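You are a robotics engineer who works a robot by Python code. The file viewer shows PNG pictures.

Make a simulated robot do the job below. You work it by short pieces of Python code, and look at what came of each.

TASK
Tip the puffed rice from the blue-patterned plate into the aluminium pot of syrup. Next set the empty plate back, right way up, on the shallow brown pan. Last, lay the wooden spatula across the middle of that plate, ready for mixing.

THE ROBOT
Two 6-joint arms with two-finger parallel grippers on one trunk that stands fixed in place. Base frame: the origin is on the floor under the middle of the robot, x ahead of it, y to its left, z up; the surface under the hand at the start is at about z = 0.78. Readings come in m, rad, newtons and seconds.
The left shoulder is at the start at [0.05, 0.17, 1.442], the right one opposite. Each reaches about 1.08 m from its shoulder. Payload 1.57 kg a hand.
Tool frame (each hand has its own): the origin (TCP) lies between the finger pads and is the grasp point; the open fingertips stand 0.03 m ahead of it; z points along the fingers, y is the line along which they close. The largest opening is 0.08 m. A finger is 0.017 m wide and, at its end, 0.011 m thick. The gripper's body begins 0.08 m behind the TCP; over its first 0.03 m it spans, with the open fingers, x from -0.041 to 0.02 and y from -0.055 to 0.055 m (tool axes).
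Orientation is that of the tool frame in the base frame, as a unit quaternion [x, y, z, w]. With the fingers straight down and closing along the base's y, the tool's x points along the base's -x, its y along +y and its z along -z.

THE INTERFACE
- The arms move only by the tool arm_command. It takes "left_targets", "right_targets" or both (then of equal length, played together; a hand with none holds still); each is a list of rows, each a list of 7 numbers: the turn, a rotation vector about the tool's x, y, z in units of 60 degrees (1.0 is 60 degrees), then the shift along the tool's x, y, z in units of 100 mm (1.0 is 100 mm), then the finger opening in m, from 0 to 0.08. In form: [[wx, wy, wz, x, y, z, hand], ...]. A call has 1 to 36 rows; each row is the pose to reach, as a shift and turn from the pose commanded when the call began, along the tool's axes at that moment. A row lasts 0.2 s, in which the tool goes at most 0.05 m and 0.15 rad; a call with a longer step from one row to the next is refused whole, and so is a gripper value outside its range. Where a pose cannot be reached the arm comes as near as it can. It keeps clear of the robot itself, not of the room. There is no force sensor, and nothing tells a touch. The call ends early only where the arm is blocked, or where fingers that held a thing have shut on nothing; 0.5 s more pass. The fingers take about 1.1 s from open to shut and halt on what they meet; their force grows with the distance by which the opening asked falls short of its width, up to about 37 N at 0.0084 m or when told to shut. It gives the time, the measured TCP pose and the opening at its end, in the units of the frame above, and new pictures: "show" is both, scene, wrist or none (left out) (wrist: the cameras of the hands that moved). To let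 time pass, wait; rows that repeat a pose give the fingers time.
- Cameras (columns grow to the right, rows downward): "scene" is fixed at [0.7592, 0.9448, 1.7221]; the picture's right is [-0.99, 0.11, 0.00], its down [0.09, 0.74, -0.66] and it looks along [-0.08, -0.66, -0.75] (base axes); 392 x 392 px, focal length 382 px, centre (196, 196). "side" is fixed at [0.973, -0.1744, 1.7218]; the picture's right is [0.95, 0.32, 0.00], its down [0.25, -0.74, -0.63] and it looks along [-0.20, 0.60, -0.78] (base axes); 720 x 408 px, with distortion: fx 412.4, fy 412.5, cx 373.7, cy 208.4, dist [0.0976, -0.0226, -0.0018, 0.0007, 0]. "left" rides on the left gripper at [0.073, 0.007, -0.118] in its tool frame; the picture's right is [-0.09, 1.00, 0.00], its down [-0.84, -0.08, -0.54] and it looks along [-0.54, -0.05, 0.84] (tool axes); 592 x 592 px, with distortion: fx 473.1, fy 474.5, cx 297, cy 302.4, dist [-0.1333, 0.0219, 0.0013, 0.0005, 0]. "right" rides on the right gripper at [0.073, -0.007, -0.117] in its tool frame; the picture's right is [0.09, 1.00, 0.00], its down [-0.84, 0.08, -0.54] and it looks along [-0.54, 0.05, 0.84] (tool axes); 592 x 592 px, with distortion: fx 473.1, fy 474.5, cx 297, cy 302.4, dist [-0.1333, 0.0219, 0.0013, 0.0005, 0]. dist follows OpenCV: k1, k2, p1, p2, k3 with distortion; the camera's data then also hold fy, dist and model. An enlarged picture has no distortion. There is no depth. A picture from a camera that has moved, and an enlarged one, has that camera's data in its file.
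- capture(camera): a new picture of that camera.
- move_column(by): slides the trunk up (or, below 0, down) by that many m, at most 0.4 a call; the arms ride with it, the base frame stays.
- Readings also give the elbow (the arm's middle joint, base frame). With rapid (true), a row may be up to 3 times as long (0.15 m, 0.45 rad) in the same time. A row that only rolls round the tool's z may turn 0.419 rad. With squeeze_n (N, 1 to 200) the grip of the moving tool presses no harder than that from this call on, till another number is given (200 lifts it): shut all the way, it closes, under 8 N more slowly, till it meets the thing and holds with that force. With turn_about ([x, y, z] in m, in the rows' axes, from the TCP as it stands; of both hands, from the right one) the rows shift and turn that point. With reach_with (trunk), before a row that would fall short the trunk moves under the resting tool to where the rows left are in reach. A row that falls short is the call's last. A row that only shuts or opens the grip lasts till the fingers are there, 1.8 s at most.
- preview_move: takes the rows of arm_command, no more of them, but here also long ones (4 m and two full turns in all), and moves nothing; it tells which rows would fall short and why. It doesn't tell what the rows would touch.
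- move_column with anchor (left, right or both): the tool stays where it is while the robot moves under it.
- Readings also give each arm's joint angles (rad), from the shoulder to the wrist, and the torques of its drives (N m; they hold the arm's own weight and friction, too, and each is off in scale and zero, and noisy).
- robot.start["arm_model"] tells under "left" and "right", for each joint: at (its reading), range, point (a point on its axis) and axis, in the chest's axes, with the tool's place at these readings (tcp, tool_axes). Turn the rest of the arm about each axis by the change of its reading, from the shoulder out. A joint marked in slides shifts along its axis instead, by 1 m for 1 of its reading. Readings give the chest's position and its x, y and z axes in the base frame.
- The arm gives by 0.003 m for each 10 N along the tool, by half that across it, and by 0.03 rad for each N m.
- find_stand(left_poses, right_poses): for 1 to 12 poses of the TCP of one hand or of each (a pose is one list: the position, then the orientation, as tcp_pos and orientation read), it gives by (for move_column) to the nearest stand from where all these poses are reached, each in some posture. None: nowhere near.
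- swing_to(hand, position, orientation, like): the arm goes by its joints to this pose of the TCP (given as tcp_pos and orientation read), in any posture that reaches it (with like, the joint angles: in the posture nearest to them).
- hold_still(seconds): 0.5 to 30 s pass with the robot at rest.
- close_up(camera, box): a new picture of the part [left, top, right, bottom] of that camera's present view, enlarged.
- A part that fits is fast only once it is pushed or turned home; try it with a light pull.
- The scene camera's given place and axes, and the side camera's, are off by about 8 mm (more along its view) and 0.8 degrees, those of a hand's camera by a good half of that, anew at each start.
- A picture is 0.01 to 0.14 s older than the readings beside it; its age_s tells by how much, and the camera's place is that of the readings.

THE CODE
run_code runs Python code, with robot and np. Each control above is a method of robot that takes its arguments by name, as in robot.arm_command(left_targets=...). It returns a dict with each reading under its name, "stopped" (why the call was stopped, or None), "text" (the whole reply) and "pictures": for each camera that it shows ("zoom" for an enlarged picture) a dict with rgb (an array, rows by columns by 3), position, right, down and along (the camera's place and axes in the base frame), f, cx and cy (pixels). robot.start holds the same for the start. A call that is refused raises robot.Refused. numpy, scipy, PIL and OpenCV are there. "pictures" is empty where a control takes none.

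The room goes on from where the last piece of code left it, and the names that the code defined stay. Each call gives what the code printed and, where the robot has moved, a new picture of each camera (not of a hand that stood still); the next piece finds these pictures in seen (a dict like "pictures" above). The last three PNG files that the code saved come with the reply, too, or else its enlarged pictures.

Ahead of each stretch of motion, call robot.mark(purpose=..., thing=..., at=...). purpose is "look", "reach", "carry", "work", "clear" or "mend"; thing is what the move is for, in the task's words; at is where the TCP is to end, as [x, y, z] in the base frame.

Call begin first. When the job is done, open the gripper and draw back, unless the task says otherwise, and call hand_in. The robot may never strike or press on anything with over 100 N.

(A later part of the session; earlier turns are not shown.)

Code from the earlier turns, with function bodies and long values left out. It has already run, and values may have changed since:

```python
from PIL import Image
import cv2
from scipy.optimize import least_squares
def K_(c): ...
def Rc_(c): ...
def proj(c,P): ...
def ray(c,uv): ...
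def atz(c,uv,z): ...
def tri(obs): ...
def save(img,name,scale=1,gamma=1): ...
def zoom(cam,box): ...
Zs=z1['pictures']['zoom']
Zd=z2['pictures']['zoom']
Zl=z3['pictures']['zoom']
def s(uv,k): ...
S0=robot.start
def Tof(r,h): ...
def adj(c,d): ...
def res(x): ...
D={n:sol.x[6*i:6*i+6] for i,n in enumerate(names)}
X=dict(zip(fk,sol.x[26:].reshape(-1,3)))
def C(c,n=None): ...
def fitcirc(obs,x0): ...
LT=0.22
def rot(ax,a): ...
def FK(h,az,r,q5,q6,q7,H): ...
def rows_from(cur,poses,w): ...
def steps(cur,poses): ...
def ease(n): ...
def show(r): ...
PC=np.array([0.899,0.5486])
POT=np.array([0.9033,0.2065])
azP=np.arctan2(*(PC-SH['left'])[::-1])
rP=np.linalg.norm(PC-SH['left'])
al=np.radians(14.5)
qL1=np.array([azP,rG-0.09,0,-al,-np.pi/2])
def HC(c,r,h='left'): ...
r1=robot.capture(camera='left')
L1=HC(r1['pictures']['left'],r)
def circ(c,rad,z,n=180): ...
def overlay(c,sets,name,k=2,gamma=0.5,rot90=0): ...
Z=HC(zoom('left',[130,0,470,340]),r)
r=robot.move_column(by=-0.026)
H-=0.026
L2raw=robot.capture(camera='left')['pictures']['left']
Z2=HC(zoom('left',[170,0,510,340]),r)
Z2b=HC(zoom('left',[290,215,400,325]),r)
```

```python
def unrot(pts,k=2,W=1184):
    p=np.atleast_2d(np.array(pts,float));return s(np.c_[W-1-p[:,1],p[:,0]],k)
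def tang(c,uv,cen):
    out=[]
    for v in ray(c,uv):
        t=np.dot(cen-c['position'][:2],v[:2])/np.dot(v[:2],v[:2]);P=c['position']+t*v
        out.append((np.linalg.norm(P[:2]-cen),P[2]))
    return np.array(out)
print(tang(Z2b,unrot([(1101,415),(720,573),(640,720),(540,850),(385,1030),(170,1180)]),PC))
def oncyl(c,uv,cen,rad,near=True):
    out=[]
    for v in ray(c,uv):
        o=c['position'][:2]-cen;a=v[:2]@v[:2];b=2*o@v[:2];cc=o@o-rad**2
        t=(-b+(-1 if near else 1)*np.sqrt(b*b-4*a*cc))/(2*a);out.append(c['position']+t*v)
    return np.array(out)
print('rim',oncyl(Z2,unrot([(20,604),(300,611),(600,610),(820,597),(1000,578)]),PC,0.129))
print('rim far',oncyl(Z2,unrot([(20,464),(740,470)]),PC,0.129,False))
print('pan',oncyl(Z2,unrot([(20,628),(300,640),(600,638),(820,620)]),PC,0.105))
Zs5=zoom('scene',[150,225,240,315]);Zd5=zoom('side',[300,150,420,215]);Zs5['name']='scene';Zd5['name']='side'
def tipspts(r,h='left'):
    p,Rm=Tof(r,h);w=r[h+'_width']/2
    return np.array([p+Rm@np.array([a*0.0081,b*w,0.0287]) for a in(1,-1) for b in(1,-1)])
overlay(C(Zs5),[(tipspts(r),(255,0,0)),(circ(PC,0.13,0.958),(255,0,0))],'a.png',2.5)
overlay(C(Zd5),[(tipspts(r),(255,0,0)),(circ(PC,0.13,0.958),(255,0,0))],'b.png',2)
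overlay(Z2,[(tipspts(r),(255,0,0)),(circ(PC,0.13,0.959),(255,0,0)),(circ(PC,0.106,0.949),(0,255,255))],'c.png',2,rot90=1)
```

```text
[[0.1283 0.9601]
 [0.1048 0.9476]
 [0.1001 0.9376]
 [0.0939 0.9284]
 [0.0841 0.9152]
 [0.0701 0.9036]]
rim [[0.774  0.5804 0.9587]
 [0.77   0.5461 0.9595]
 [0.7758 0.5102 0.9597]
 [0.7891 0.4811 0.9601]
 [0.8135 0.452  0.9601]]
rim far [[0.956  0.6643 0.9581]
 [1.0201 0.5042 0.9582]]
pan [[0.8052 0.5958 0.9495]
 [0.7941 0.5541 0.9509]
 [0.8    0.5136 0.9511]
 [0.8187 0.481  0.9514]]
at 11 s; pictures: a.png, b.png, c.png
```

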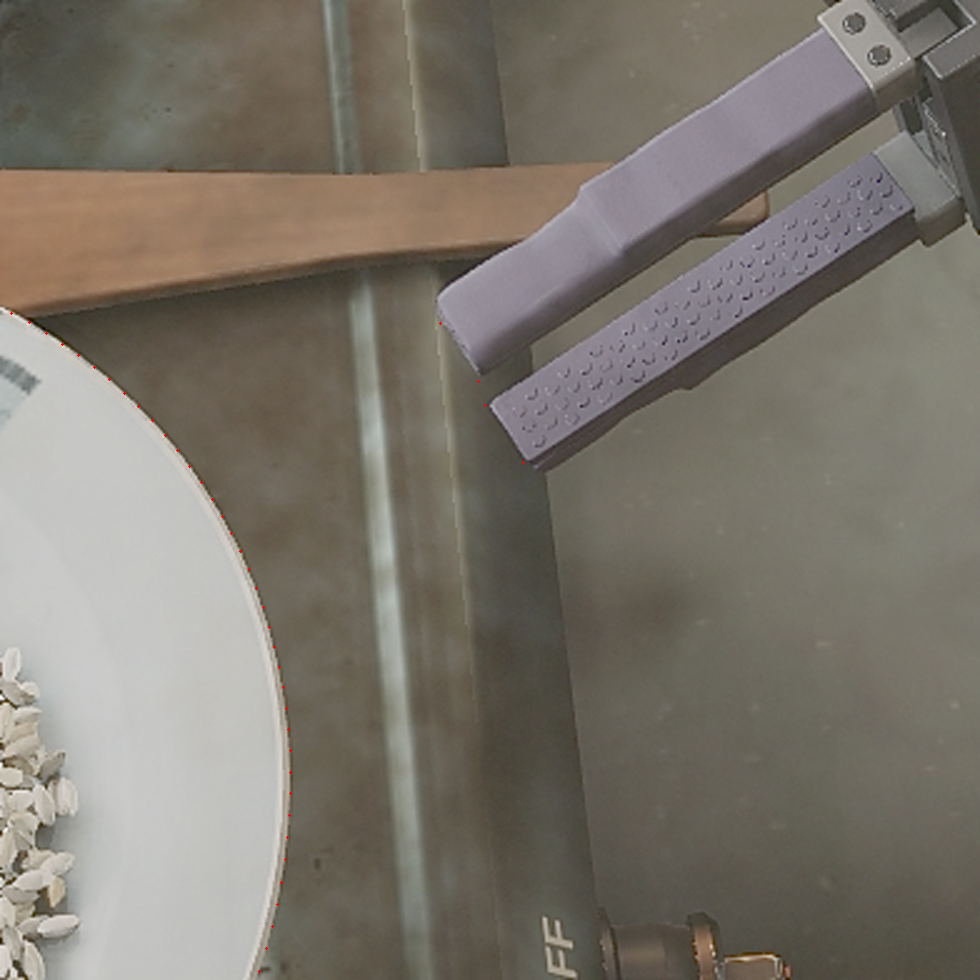

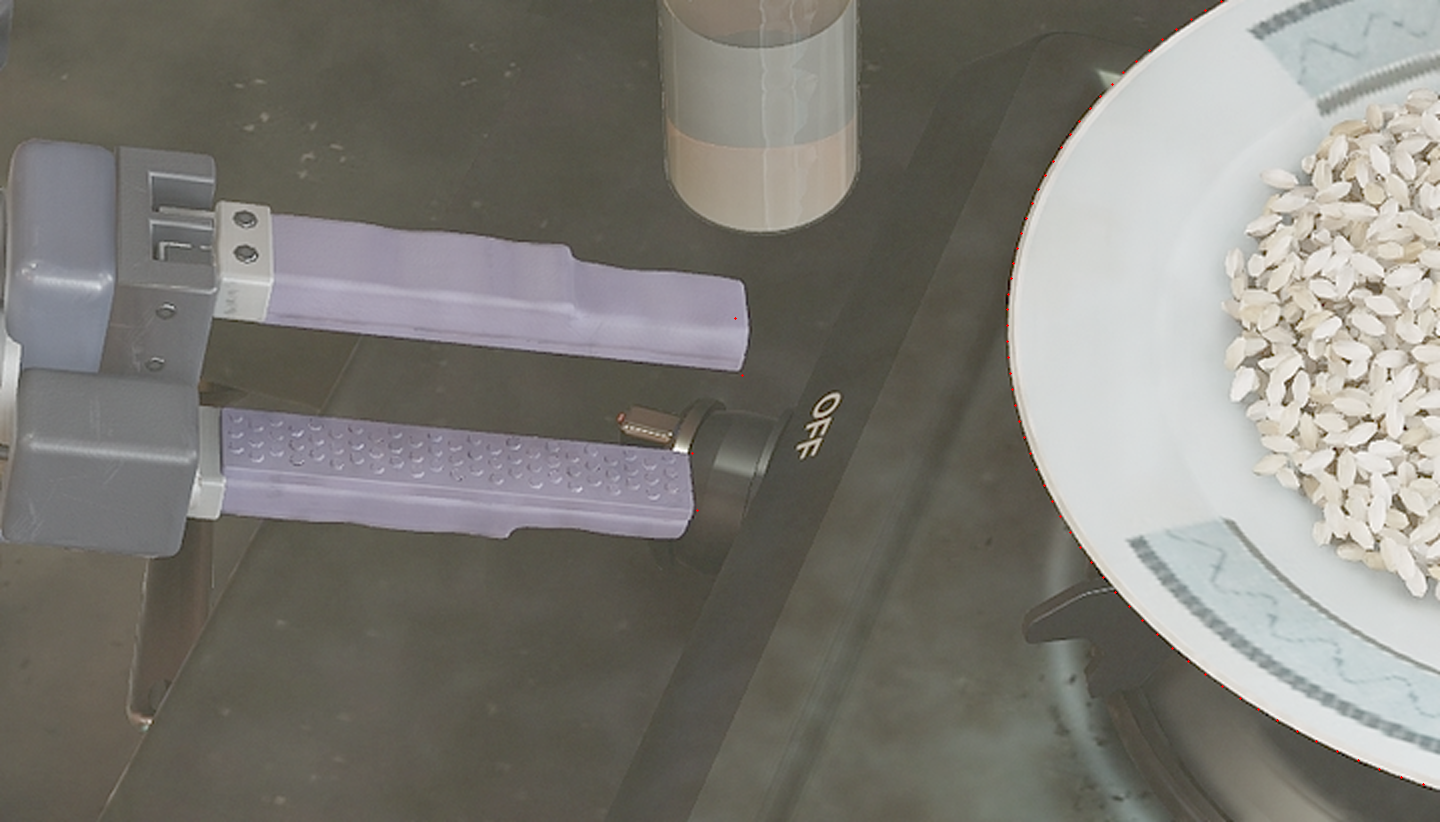

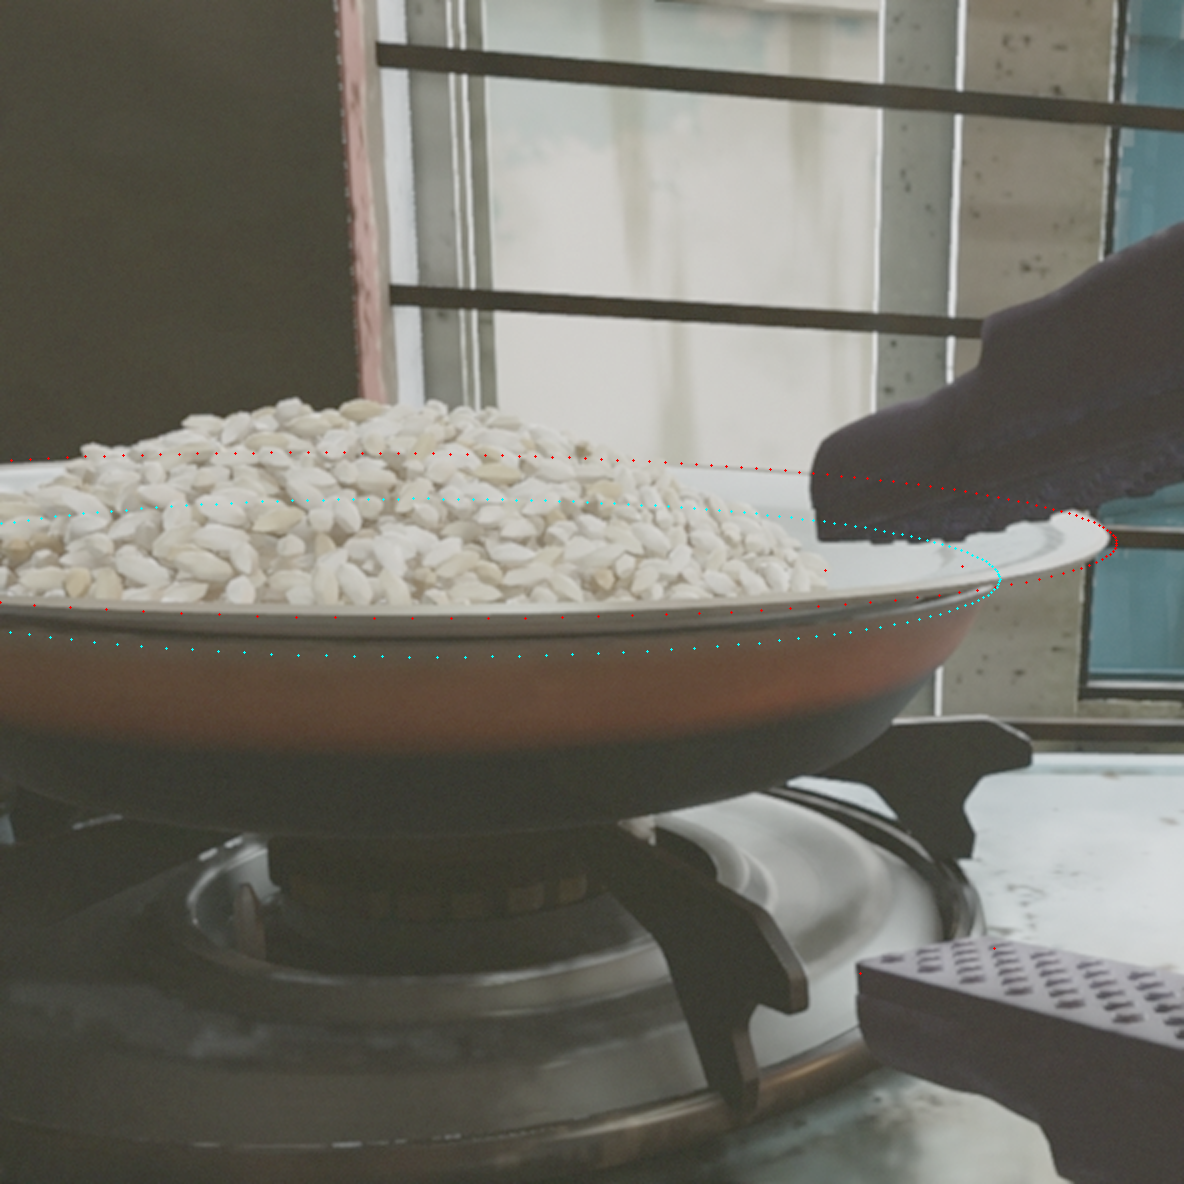

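```python
qL2=qL1.copy();qL2[1]=rP-0.137-LT*np.cos(al)
cl=FK('left',*qL1,H);e=ease(8)
pl=[FK('left',*(qL1+(qL2-qL1)*u),H) for u in e]
robot.mark(purpose='reach',thing='blue-patterned plate',at=[float(v) for v in pl[-1][0]])
r=robot.arm_command(left_targets=rows_from(cl,pl,0.04-0.012*e));show(r);cl=pl[-1];print(cl[0])
Z3=HC(zoom('left',[210,130,430,350]),r);r_3=r
Zs5=zoom('scene',[135,245,205,315]);Zd5=zoom('side',[340,150,460,215]);Zs5['name']='scene';Zd5['name']='side'
overlay(C(Zs5),[(tipspts(r),(255,0,0)),(circ(PC,0.105,0.949),(0,255,255))],'a.png',2)
overlay(C(Zd5),[(tipspts(r),(255,0,0)),(circ(PC,0.105,0.949),(0,255,255))],'b.png',1.5)
overlay(Z3,[(tipspts(r),(255,0,0)),(circ(PC,0.1295,0.96),(255,0,0)),(circ(PC,0.105,0.951),(0,255,255))],'c.png',2,rot90=1)
```

```text
t 13.3
stopped None
left_tcp_pos [0.7738, 0.4936, 0.9595]
left_orientation [0.43, 0.664, 0.514, 0.333]
left_width 0.0274
left_joint angles [0.421, 0.0, 0.089, 0.089, -0.002, -0.253, -1.567]
left_joint torques [0.33, 0.04, 0.23, 0.23, 0.07, 0.85, -0.05]
right_tcp_pos [0.4703, -0.1491, 0.7951]
chest position [0.0002, 0.0016, 1.0151]
[0.7739 0.4928 0.9609]
at 13 s; pictures: scene, left, side, a.png, b.png, c.png
```

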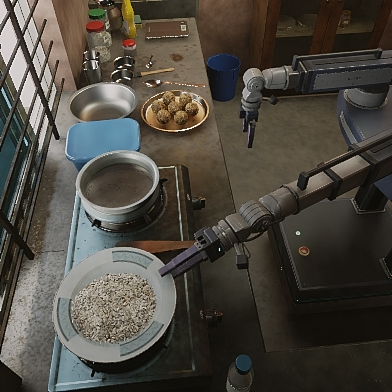

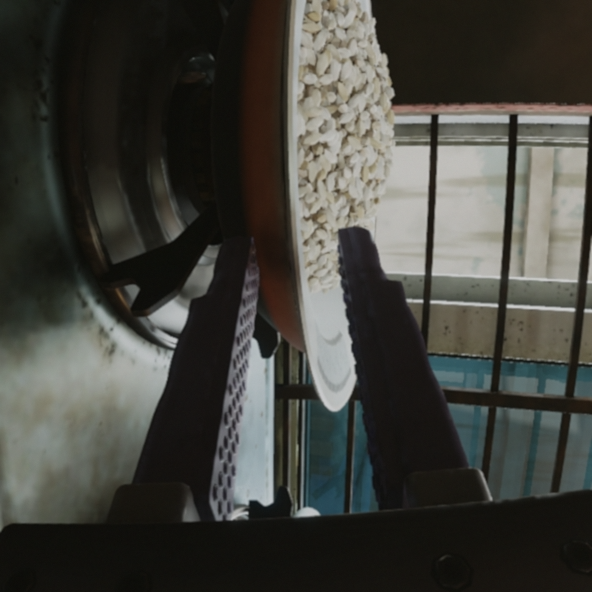

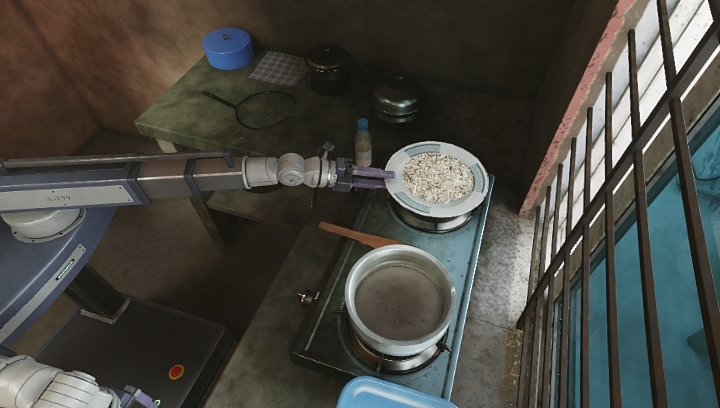

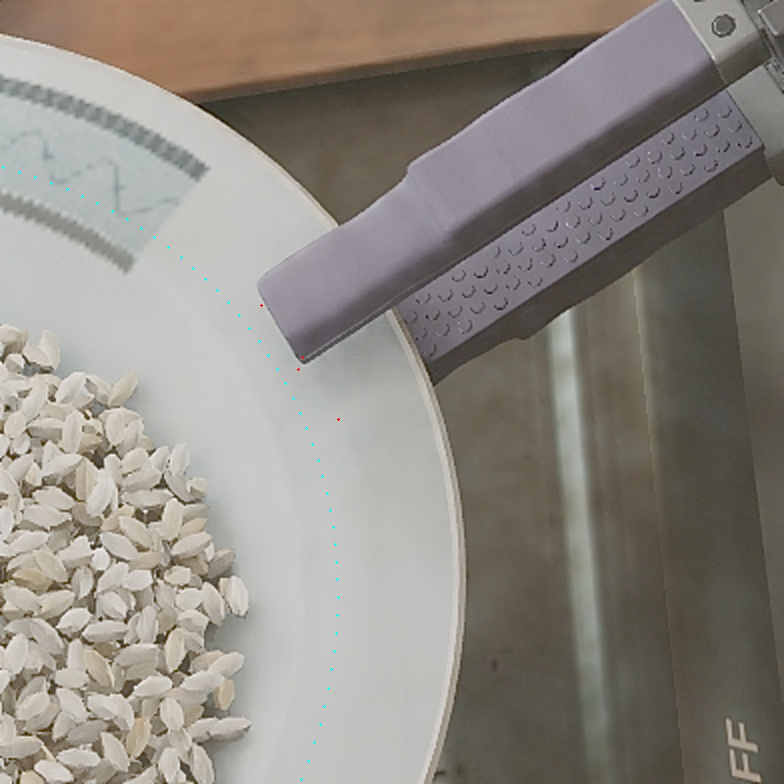

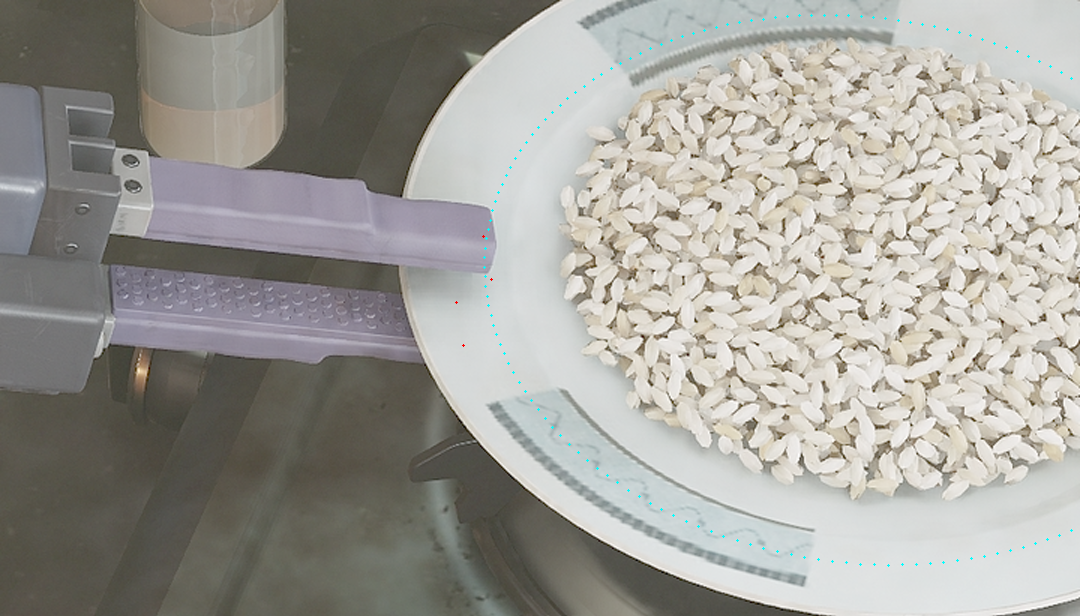

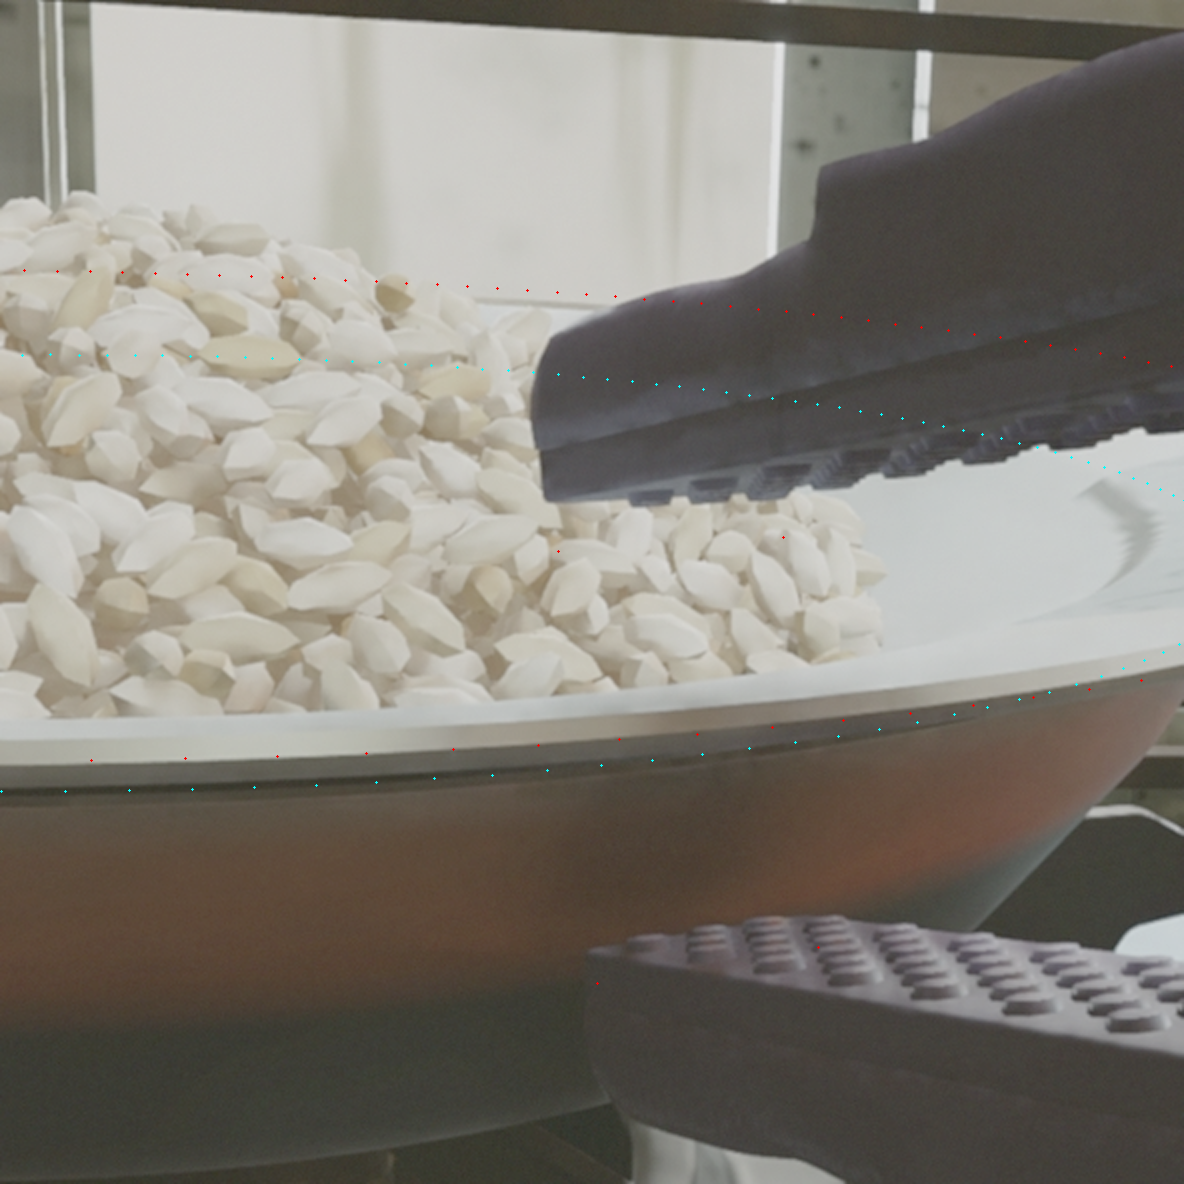

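```python
r=robot.arm_command(left_targets=[[0,0,0,0,0,0,0.0]]);show(r);r_4=r
L4=HC(robot.capture(camera='left')['pictures']['left'],r)
Zs6=zoom('scene',[40,230,200,390]);Zd6=zoom('side',[370,120,510,260]);Zs6['name']='scene';Zd6['name']='side'
XP=np.array([X[k] for k in X if k[0] in 'ABC'])
overlay(C(Zs6),[(XP,(255,0,0)),(circ(PC,0.13,0.957),(255,0,0))],'a.png',2.5)
overlay(C(Zd6),[(XP,(255,0,0)),(circ(PC,0.13,0.957),(255,0,0))],'b.png',1.7)
overlay(L4,[(circ(PC,0.1295,0.96),(255,0,0)),(circ(PC,0.105,0.951),(0,255,255))],'c.png',2,rot90=1)
```

```text
t 14.1
stopped None
left_tcp_pos [0.7734, 0.4931, 0.9594]
left_orientation [0.43, 0.664, 0.513, 0.333]
left_width 0.0026
left_joint angles [0.419, 0.0, 0.089, 0.089, -0.003, -0.255, -1.566]
left_joint torques [0.36, 0.04, 0.84, 0.92, 0.08, 0.52, -0.07]
right_tcp_pos [0.4702, -0.1492, 0.7952]
chest position [-0.0001, 0.0014, 1.0152]
at 14 s; pictures: scene, left, side, a.png, b.png, c.png
```

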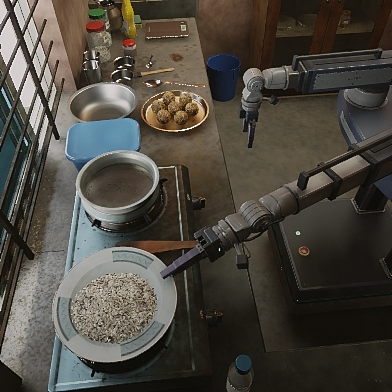

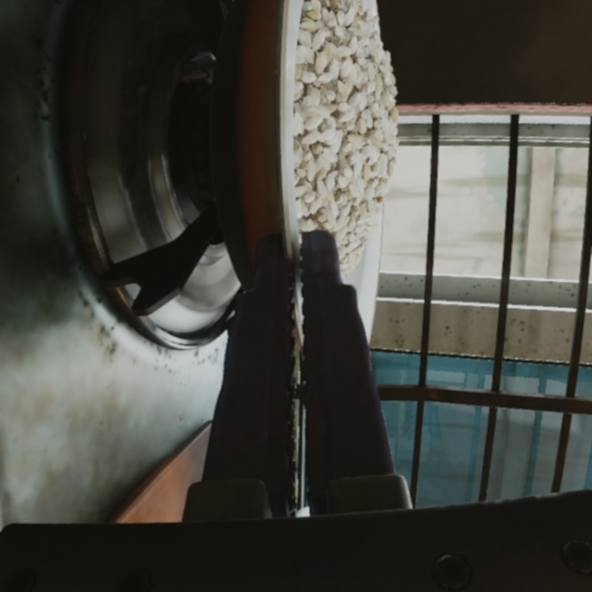

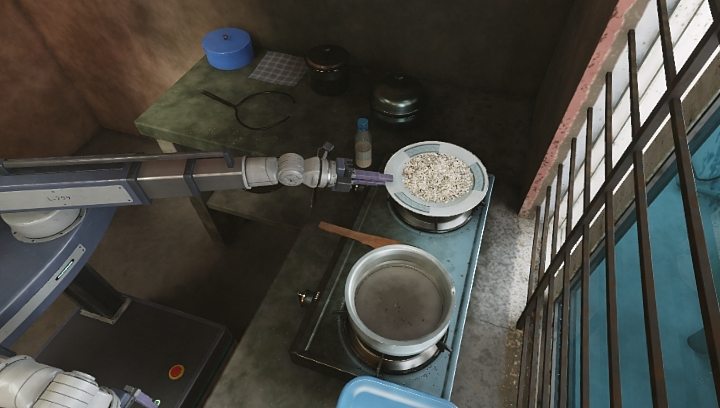

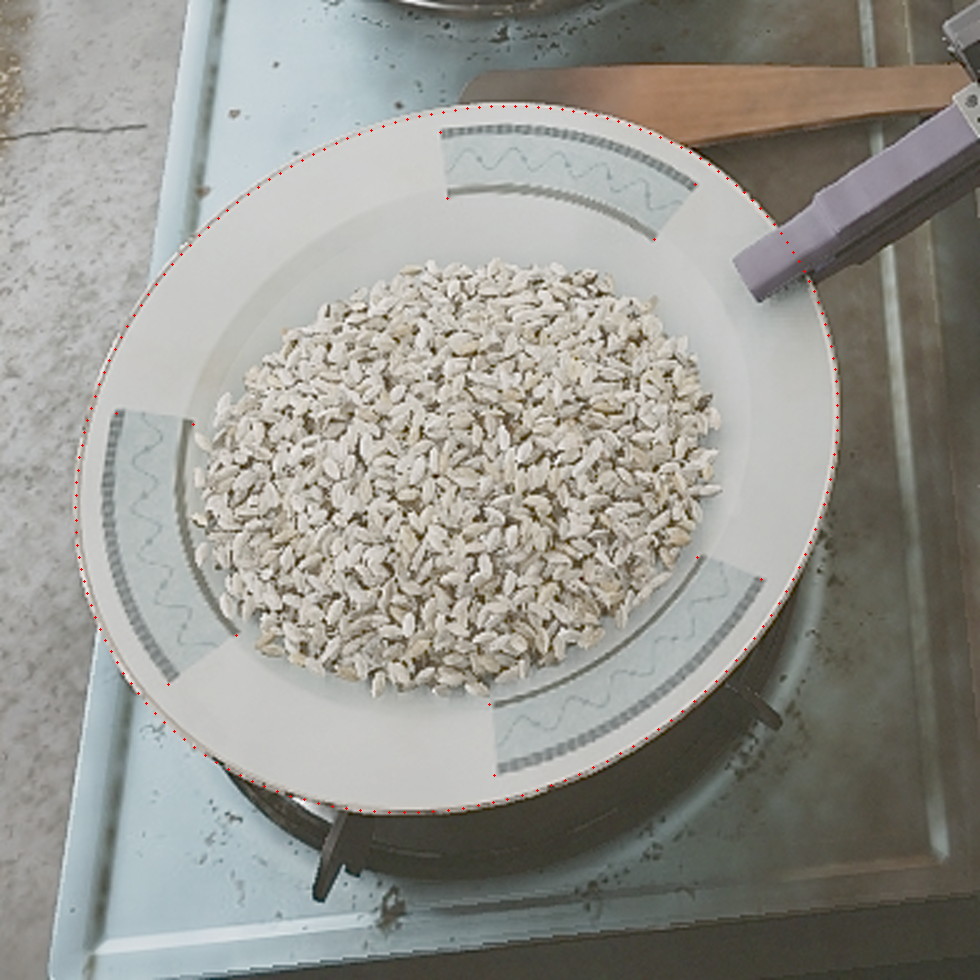

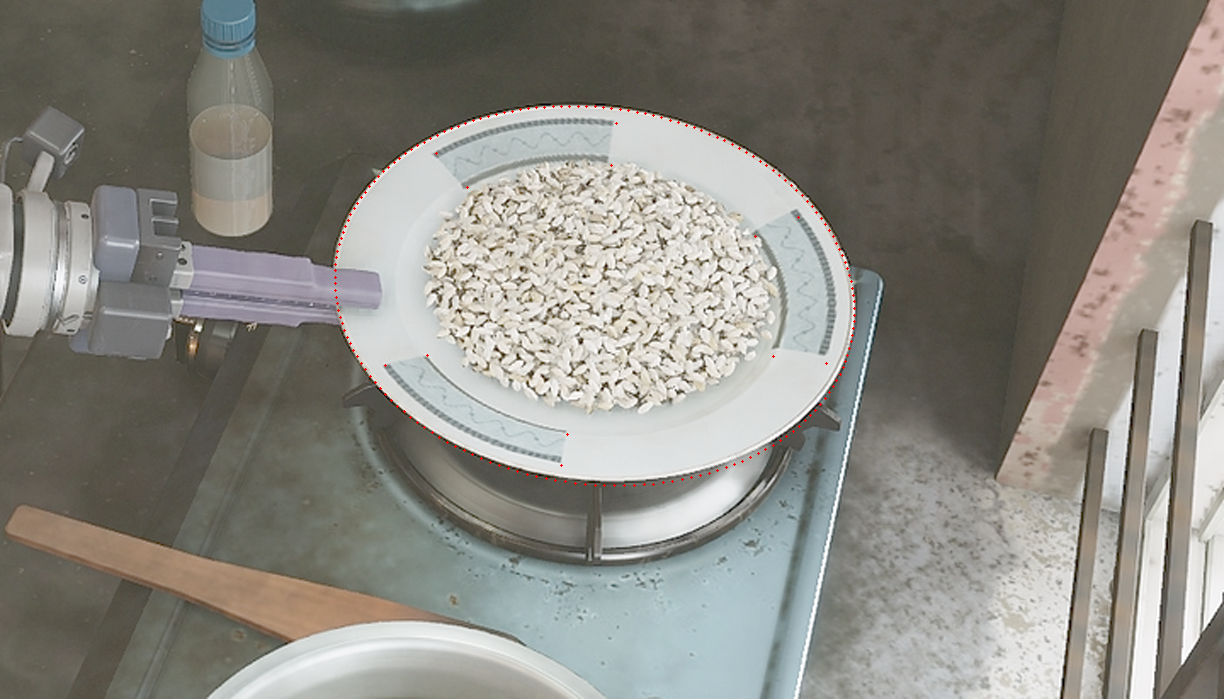

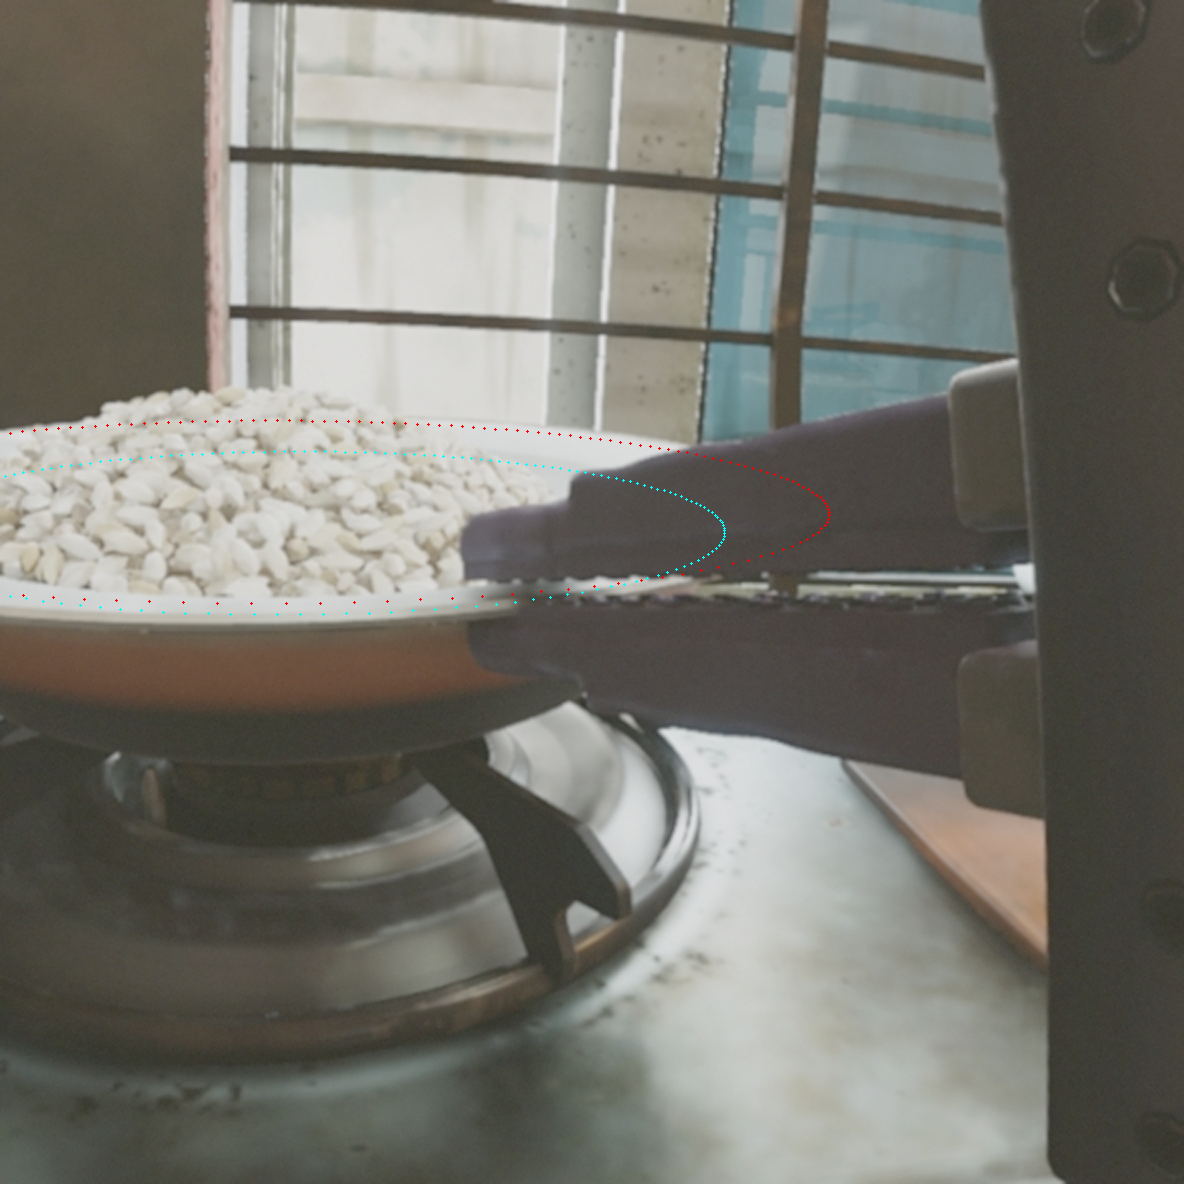

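```python
robot.mark(purpose='carry',thing='blue-patterned plate of puffed rice',at=[float(v) for v in cl[0]+[0,0,0.10]])
HG=H
r=robot.move_column(by=0.10);show(r);H+=0.10;r_5=r
L5=HC(robot.capture(camera='left')['pictures']['left'],r)
Zs7=zoom('scene',[30,232,190,392]);Zd7=zoom('side',[370,100,510,240]);Zs7['name']='scene';Zd7['name']='side'
overlay(C(Zs7),[(XP+[0,0,0.1],(255,0,0)),(circ(PC,0.13,1.057),(255,0,0))],'a.png',2.5)
overlay(C(Zd7),[(XP+[0,0,0.1],(255,0,0)),(circ(PC,0.13,1.057),(255,0,0)),(circ(PC,0.105,0.949),(0,255,255))],'b.png',1.7)
overlay(L5,[(circ(PC,0.1295,1.06),(255,0,0)),(circ(PC,0.105,0.951),(0,255,255))],'c.png',2,rot90=1)
```

```text
t 15.8
stopped None
left_tcp_pos [0.7734, 0.493, 1.0582]
left_orientation [0.431, 0.665, 0.511, 0.333]
left_width 0.0025
left_joint angles [0.419, 0.0, 0.089, 0.089, -0.003, -0.258, -1.566]
left_joint torques [-0.3, 0.04, -0.25, -0.31, -0.01, 1.7, -0.02]
right_tcp_pos [0.4706, -0.1486, 0.8952]
chest position [0.0005, 0.0007, 1.1147]
at 16 s; pictures: scene, right, left, side, a.png, b.png, c.png
```

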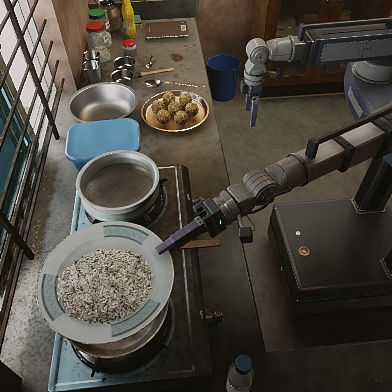

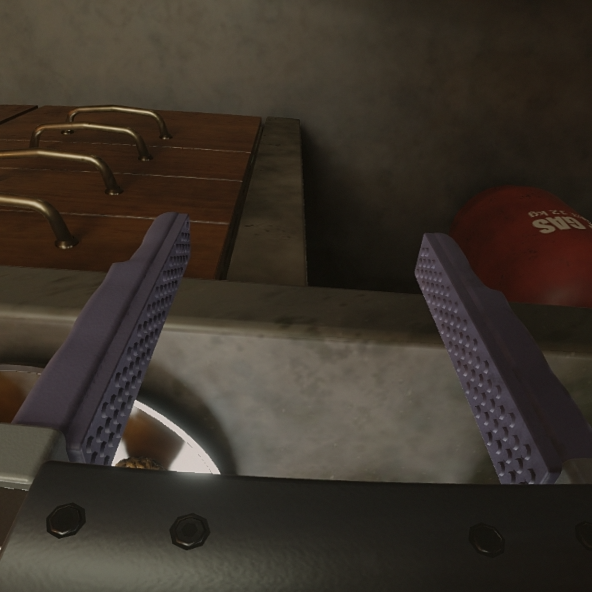

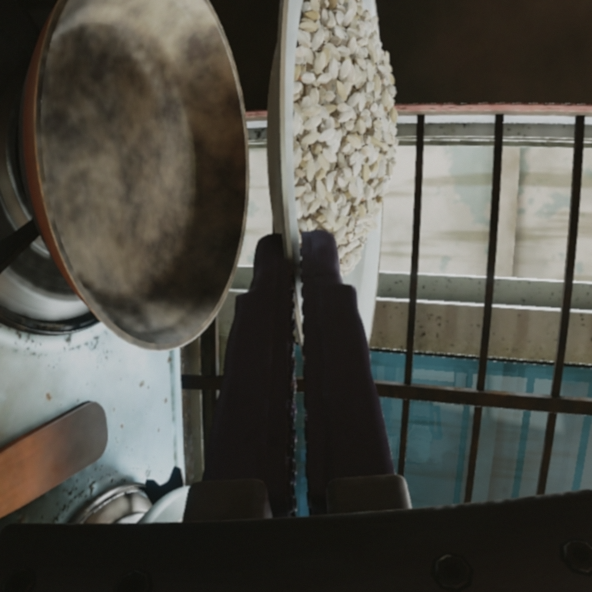

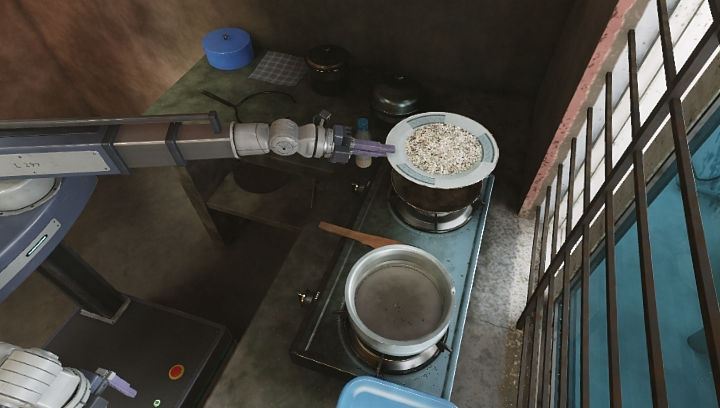

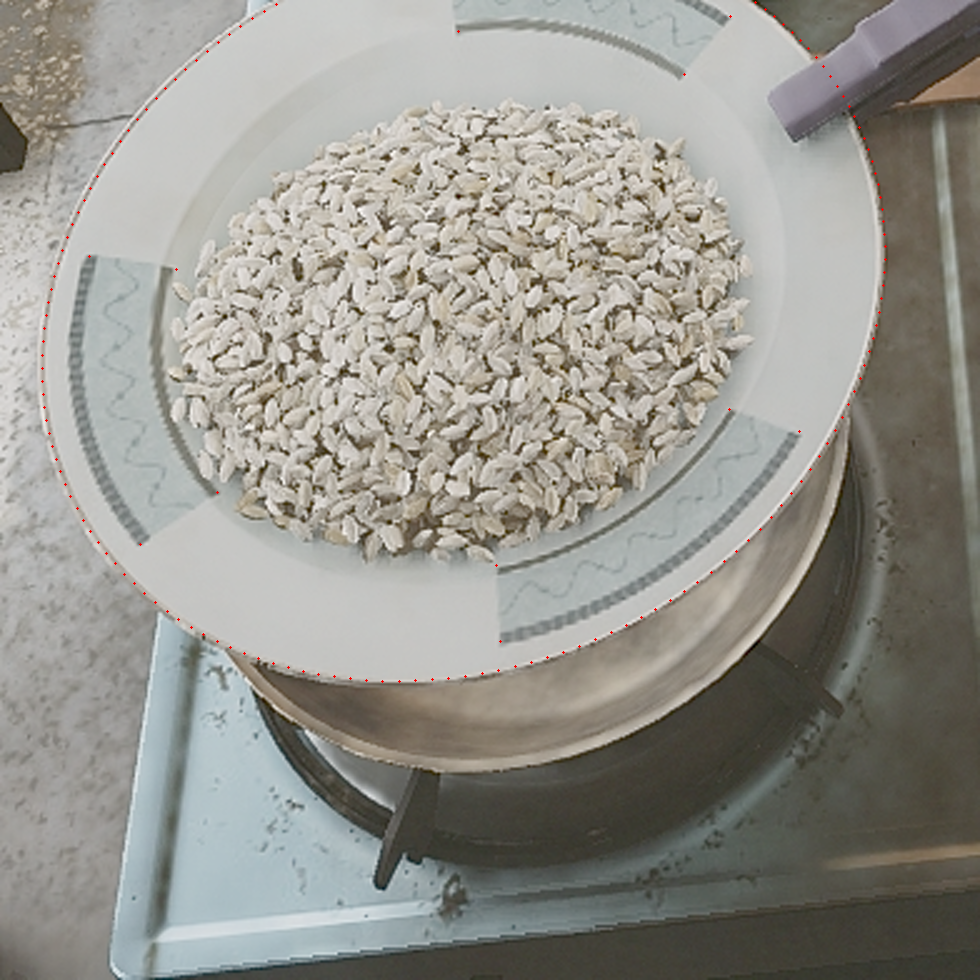

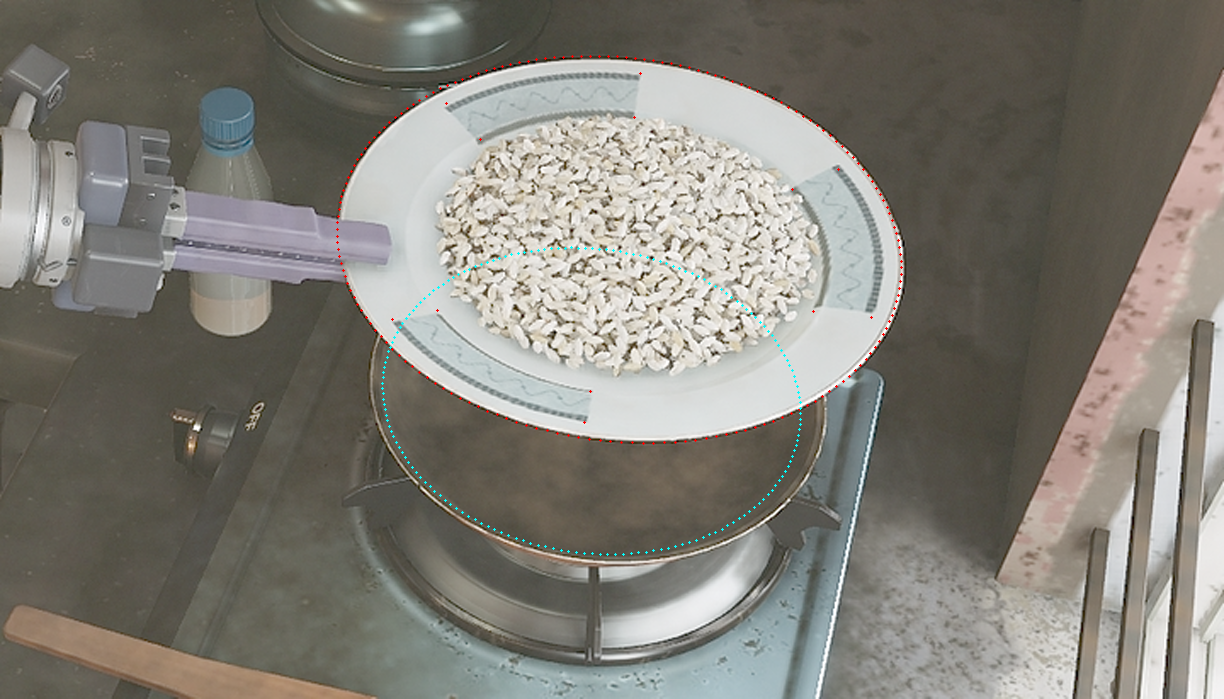

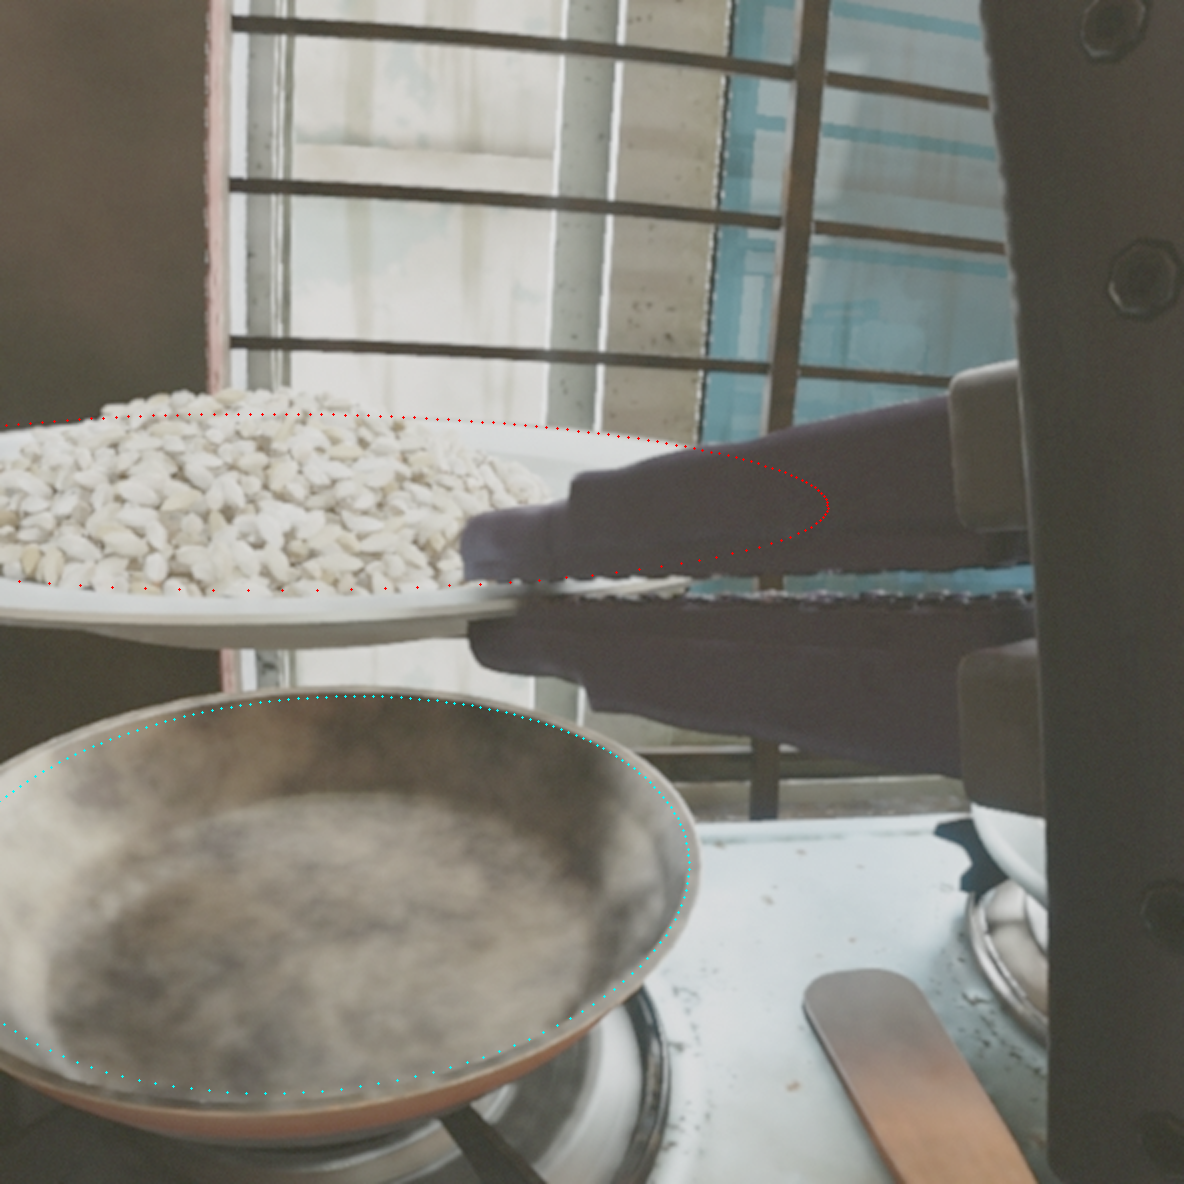

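```python
pan=fitcirc([(C(Zs7),s([(849,450),(815,560),(740,665),(600,750),(460,772),(330,741),(250,682)],2.5)),
 (C(Zd7),s([(369,380),(395,462),(480,535),(620,565),(750,531),(826,420)],1.7)),
 (L5,unrot([(350,685),(100,722),(600,730),(701,860),(600,1018),(290,1110),(50,1075)]))],[0.9,0.55,0.95,0.11]);print('pan',pan)
print(fitcirc([(C(Zs7),s([(849,450),(815,560),(740,665),(600,750),(460,772),(330,741),(250,682)],2.5)),
 (C(Zd7),s([(369,380),(395,462),(480,535),(620,565),(750,531),(826,420)],1.7))],[0.9,0.55,0.95,0.11]))
cl=FK('left',*qL2,H)
# plate frame in tool frame
Rp0=rot('z',azP);pp0=np.r_[PC,1.057]
Rtp=cl[1].T@Rp0;ptp=cl[1].T@(pp0-cl[0])
def platepose(T): return T[0]+T[1]@ptp,T[1]@Rtp
prof=[(0.13,0.001),(0.13,-0.003),(0.112,-0.008),(0.095,-0.013),(0.085,-0.025),(0.07,-0.036),(0.04,-0.036)]
PL=np.vstack([circ((0,0),a,b,120) for a,b in prof])
def lip(T):
    p,Rm=platepose(T);return p+Rm@np.array([0,-0.13,0])
def clear(T):
    p,Rm=platepose(T);Q=p+PL@Rm.T;rr_=np.hypot(*(Q[:,:2]-POT).T)
    return np.min(np.hypot(np.maximum(0,np.maximum(0.096-rr_,rr_-0.112)),np.maximum(0,Q[:,2]-0.975)))
def pourq(th,off,Hh):
    def f(x):
        T=FK('left',x[0],x[1],-th,-al,-np.pi/2,Hh);d=np.array([np.sin(x[0]),-np.cos(x[0])])
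        return lip(T)[:2]+off*d-POT
    x=least_squares(f,[0.1,0.5]).x;return np.array([x[0],x[1],-th,-al,-np.pi/2])
for t in range(0,101,10):
    q=pourq(np.radians(t),0.025,H);T=FK('left',*q,H);print(t,q,T[0],lip(T),platepose(T)[1][:,2],round(clear(T),3))
```

```text
pan (array([0.9017, 0.5524, 0.9513, 0.1152]), np.float64(0.0036867992303331737))
(array([0.9008, 0.5527, 0.9484, 0.1148]), np.float64(0.0007922524232329836))
0 [ 0.2252  0.4899 -0.     -0.2531 -1.5708] [0.7351 0.327  1.0609] [0.8977 0.2309 1.057 ] [ 0. -0.  1.] 0.046
10 [ 0.2107  0.4921 -0.1745 -0.2531 -1.5708] [0.7375 0.3268 1.0618] [0.8981 0.2309 1.0353] [ 0.0363 -0.1698  0.9848] 0.036
20 [ 0.192   0.4946 -0.3491 -0.2531 -1.5708] [0.741  0.3235 1.0642] [0.8985 0.231  1.0161] [ 0.0653 -0.3357  0.9397] 0.028
30 [ 0.1696  0.4972 -0.5236 -0.2531 -1.5708] [0.7454 0.317  1.0683] [0.8991 0.2311 0.9999] [ 0.0844 -0.4928  0.866 ] 0.024
40 [ 0.1444  0.4997 -0.6981 -0.2531 -1.5708] [0.7502 0.3076 1.0738] [0.8997 0.2312 0.9872] [ 0.0925 -0.6361  0.766 ] 0.023
50 [ 0.117   0.5017 -0.8727 -0.2531 -1.5708] [0.7549 0.2953 1.0806] [0.9004 0.2313 0.9785] [ 0.0894 -0.7608  0.6428] 0.022
60 [ 0.0883  0.5032 -1.0472 -0.2531 -1.5708] [0.7592 0.2807 1.0885] [0.9011 0.2314 0.9739] [ 0.0764 -0.8627  0.5   ] 0.021
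70 [ 0.0592  0.504  -1.2217 -0.2531 -1.5708] [0.7626 0.2641 1.0972] [0.9018 0.2315 0.9737] [ 0.0556 -0.938   0.342 ] 0.024
80 [ 0.0304  0.504  -1.3963 -0.2531 -1.5708] [0.765  0.246  1.1064] [0.9025 0.2315 0.9777] [ 0.03   -0.9844  0.1736] 0.029
90 [ 0.0029  0.5034 -1.5708 -0.2531 -1.5708] [0.7662 0.2272 1.116 ] [0.9032 0.2315 0.986 ] [ 0.0029 -1.      0.    ] 0.038
100 [-0.0225  0.5023 -1.7453 -0.2531 -1.5708] [0.7663 0.2081 1.1256] [0.9039 0.2315 0.9982] [-0.0221 -0.9846 -0.1736] 0.049
at 16 s; pictures: none, as the robot has not moved
```

```python
def sm(t): t=np.clip(t,0,1);return t*t*(3-2*t)
q0=pourq(0,0.028,H);qs=[]
N=26
for i in range(1,N+1):
    th=np.radians(32)*sm((i-8)/(N-8))
    qs.append(pourq(th,0.028,H)+(qL2-q0)*(1-sm(i/13)))
pl=[FK('left',*q,H) for q in qs];print(steps(cl,pl))
rl=rows_from(cl,pl,0.0);pv=robot.preview_move(left_targets=rl)['text'];print(pv)
if 'every row' in pv:
    robot.mark(purpose='work',thing='tip the puffed rice into the aluminium pot',at=[float(v) for v in pl[-1][0]])
    r=robot.arm_command(left_targets=rl);show(r);cl=pl[-1];qc=qs[-1];print(cl[0],qc)
def look(r,bs=[50,120,210,280],bd=[330,170,480,350]):
    L=HC(robot.capture(camera='left')['pictures']['left'],r)
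    a=zoom('scene',bs);b=zoom('side',bd);a['name']='scene';b['name']='side'
    p,Rm=platepose(cl);rim=p+circ((0,0),0.13,0)@Rm.T
    overlay(C(a),[(rim,(255,0,0))],'a.png',2.5,0.7);overlay(C(b),[(rim,(255,0,0))],'b.png',2,0.7);overlay(L,[(rim,(255,0,0))],'c.png',1.5,0.6)
    return C(a),C(b),L
V=look(r)
```

```text
(np.float64(0.019424375645254278), 0.04664382894554076)
every row is in reach
t 21.2
stopped None
left_tcp_pos [0.7456, 0.3185, 1.0668]
left_orientation [0.62, 0.473, 0.588, 0.212]
left_width 0.0025
left_joint angles [0.168, 0.0, 0.049, 0.049, -0.553, -0.26, -1.574]
left_joint torques [-0.27, 0.04, -0.13, -0.14, -0.22, 1.3, 0.01]
right_tcp_pos [0.4704, -0.1488, 0.8953]
chest position [0.0003, 0.0003, 1.1148]
[0.7454 0.3178 1.0693] [ 0.1683  0.4974 -0.5585 -0.2531 -1.5708]
at 22 s; pictures: scene, left, side, a.png, b.png, c.png
```

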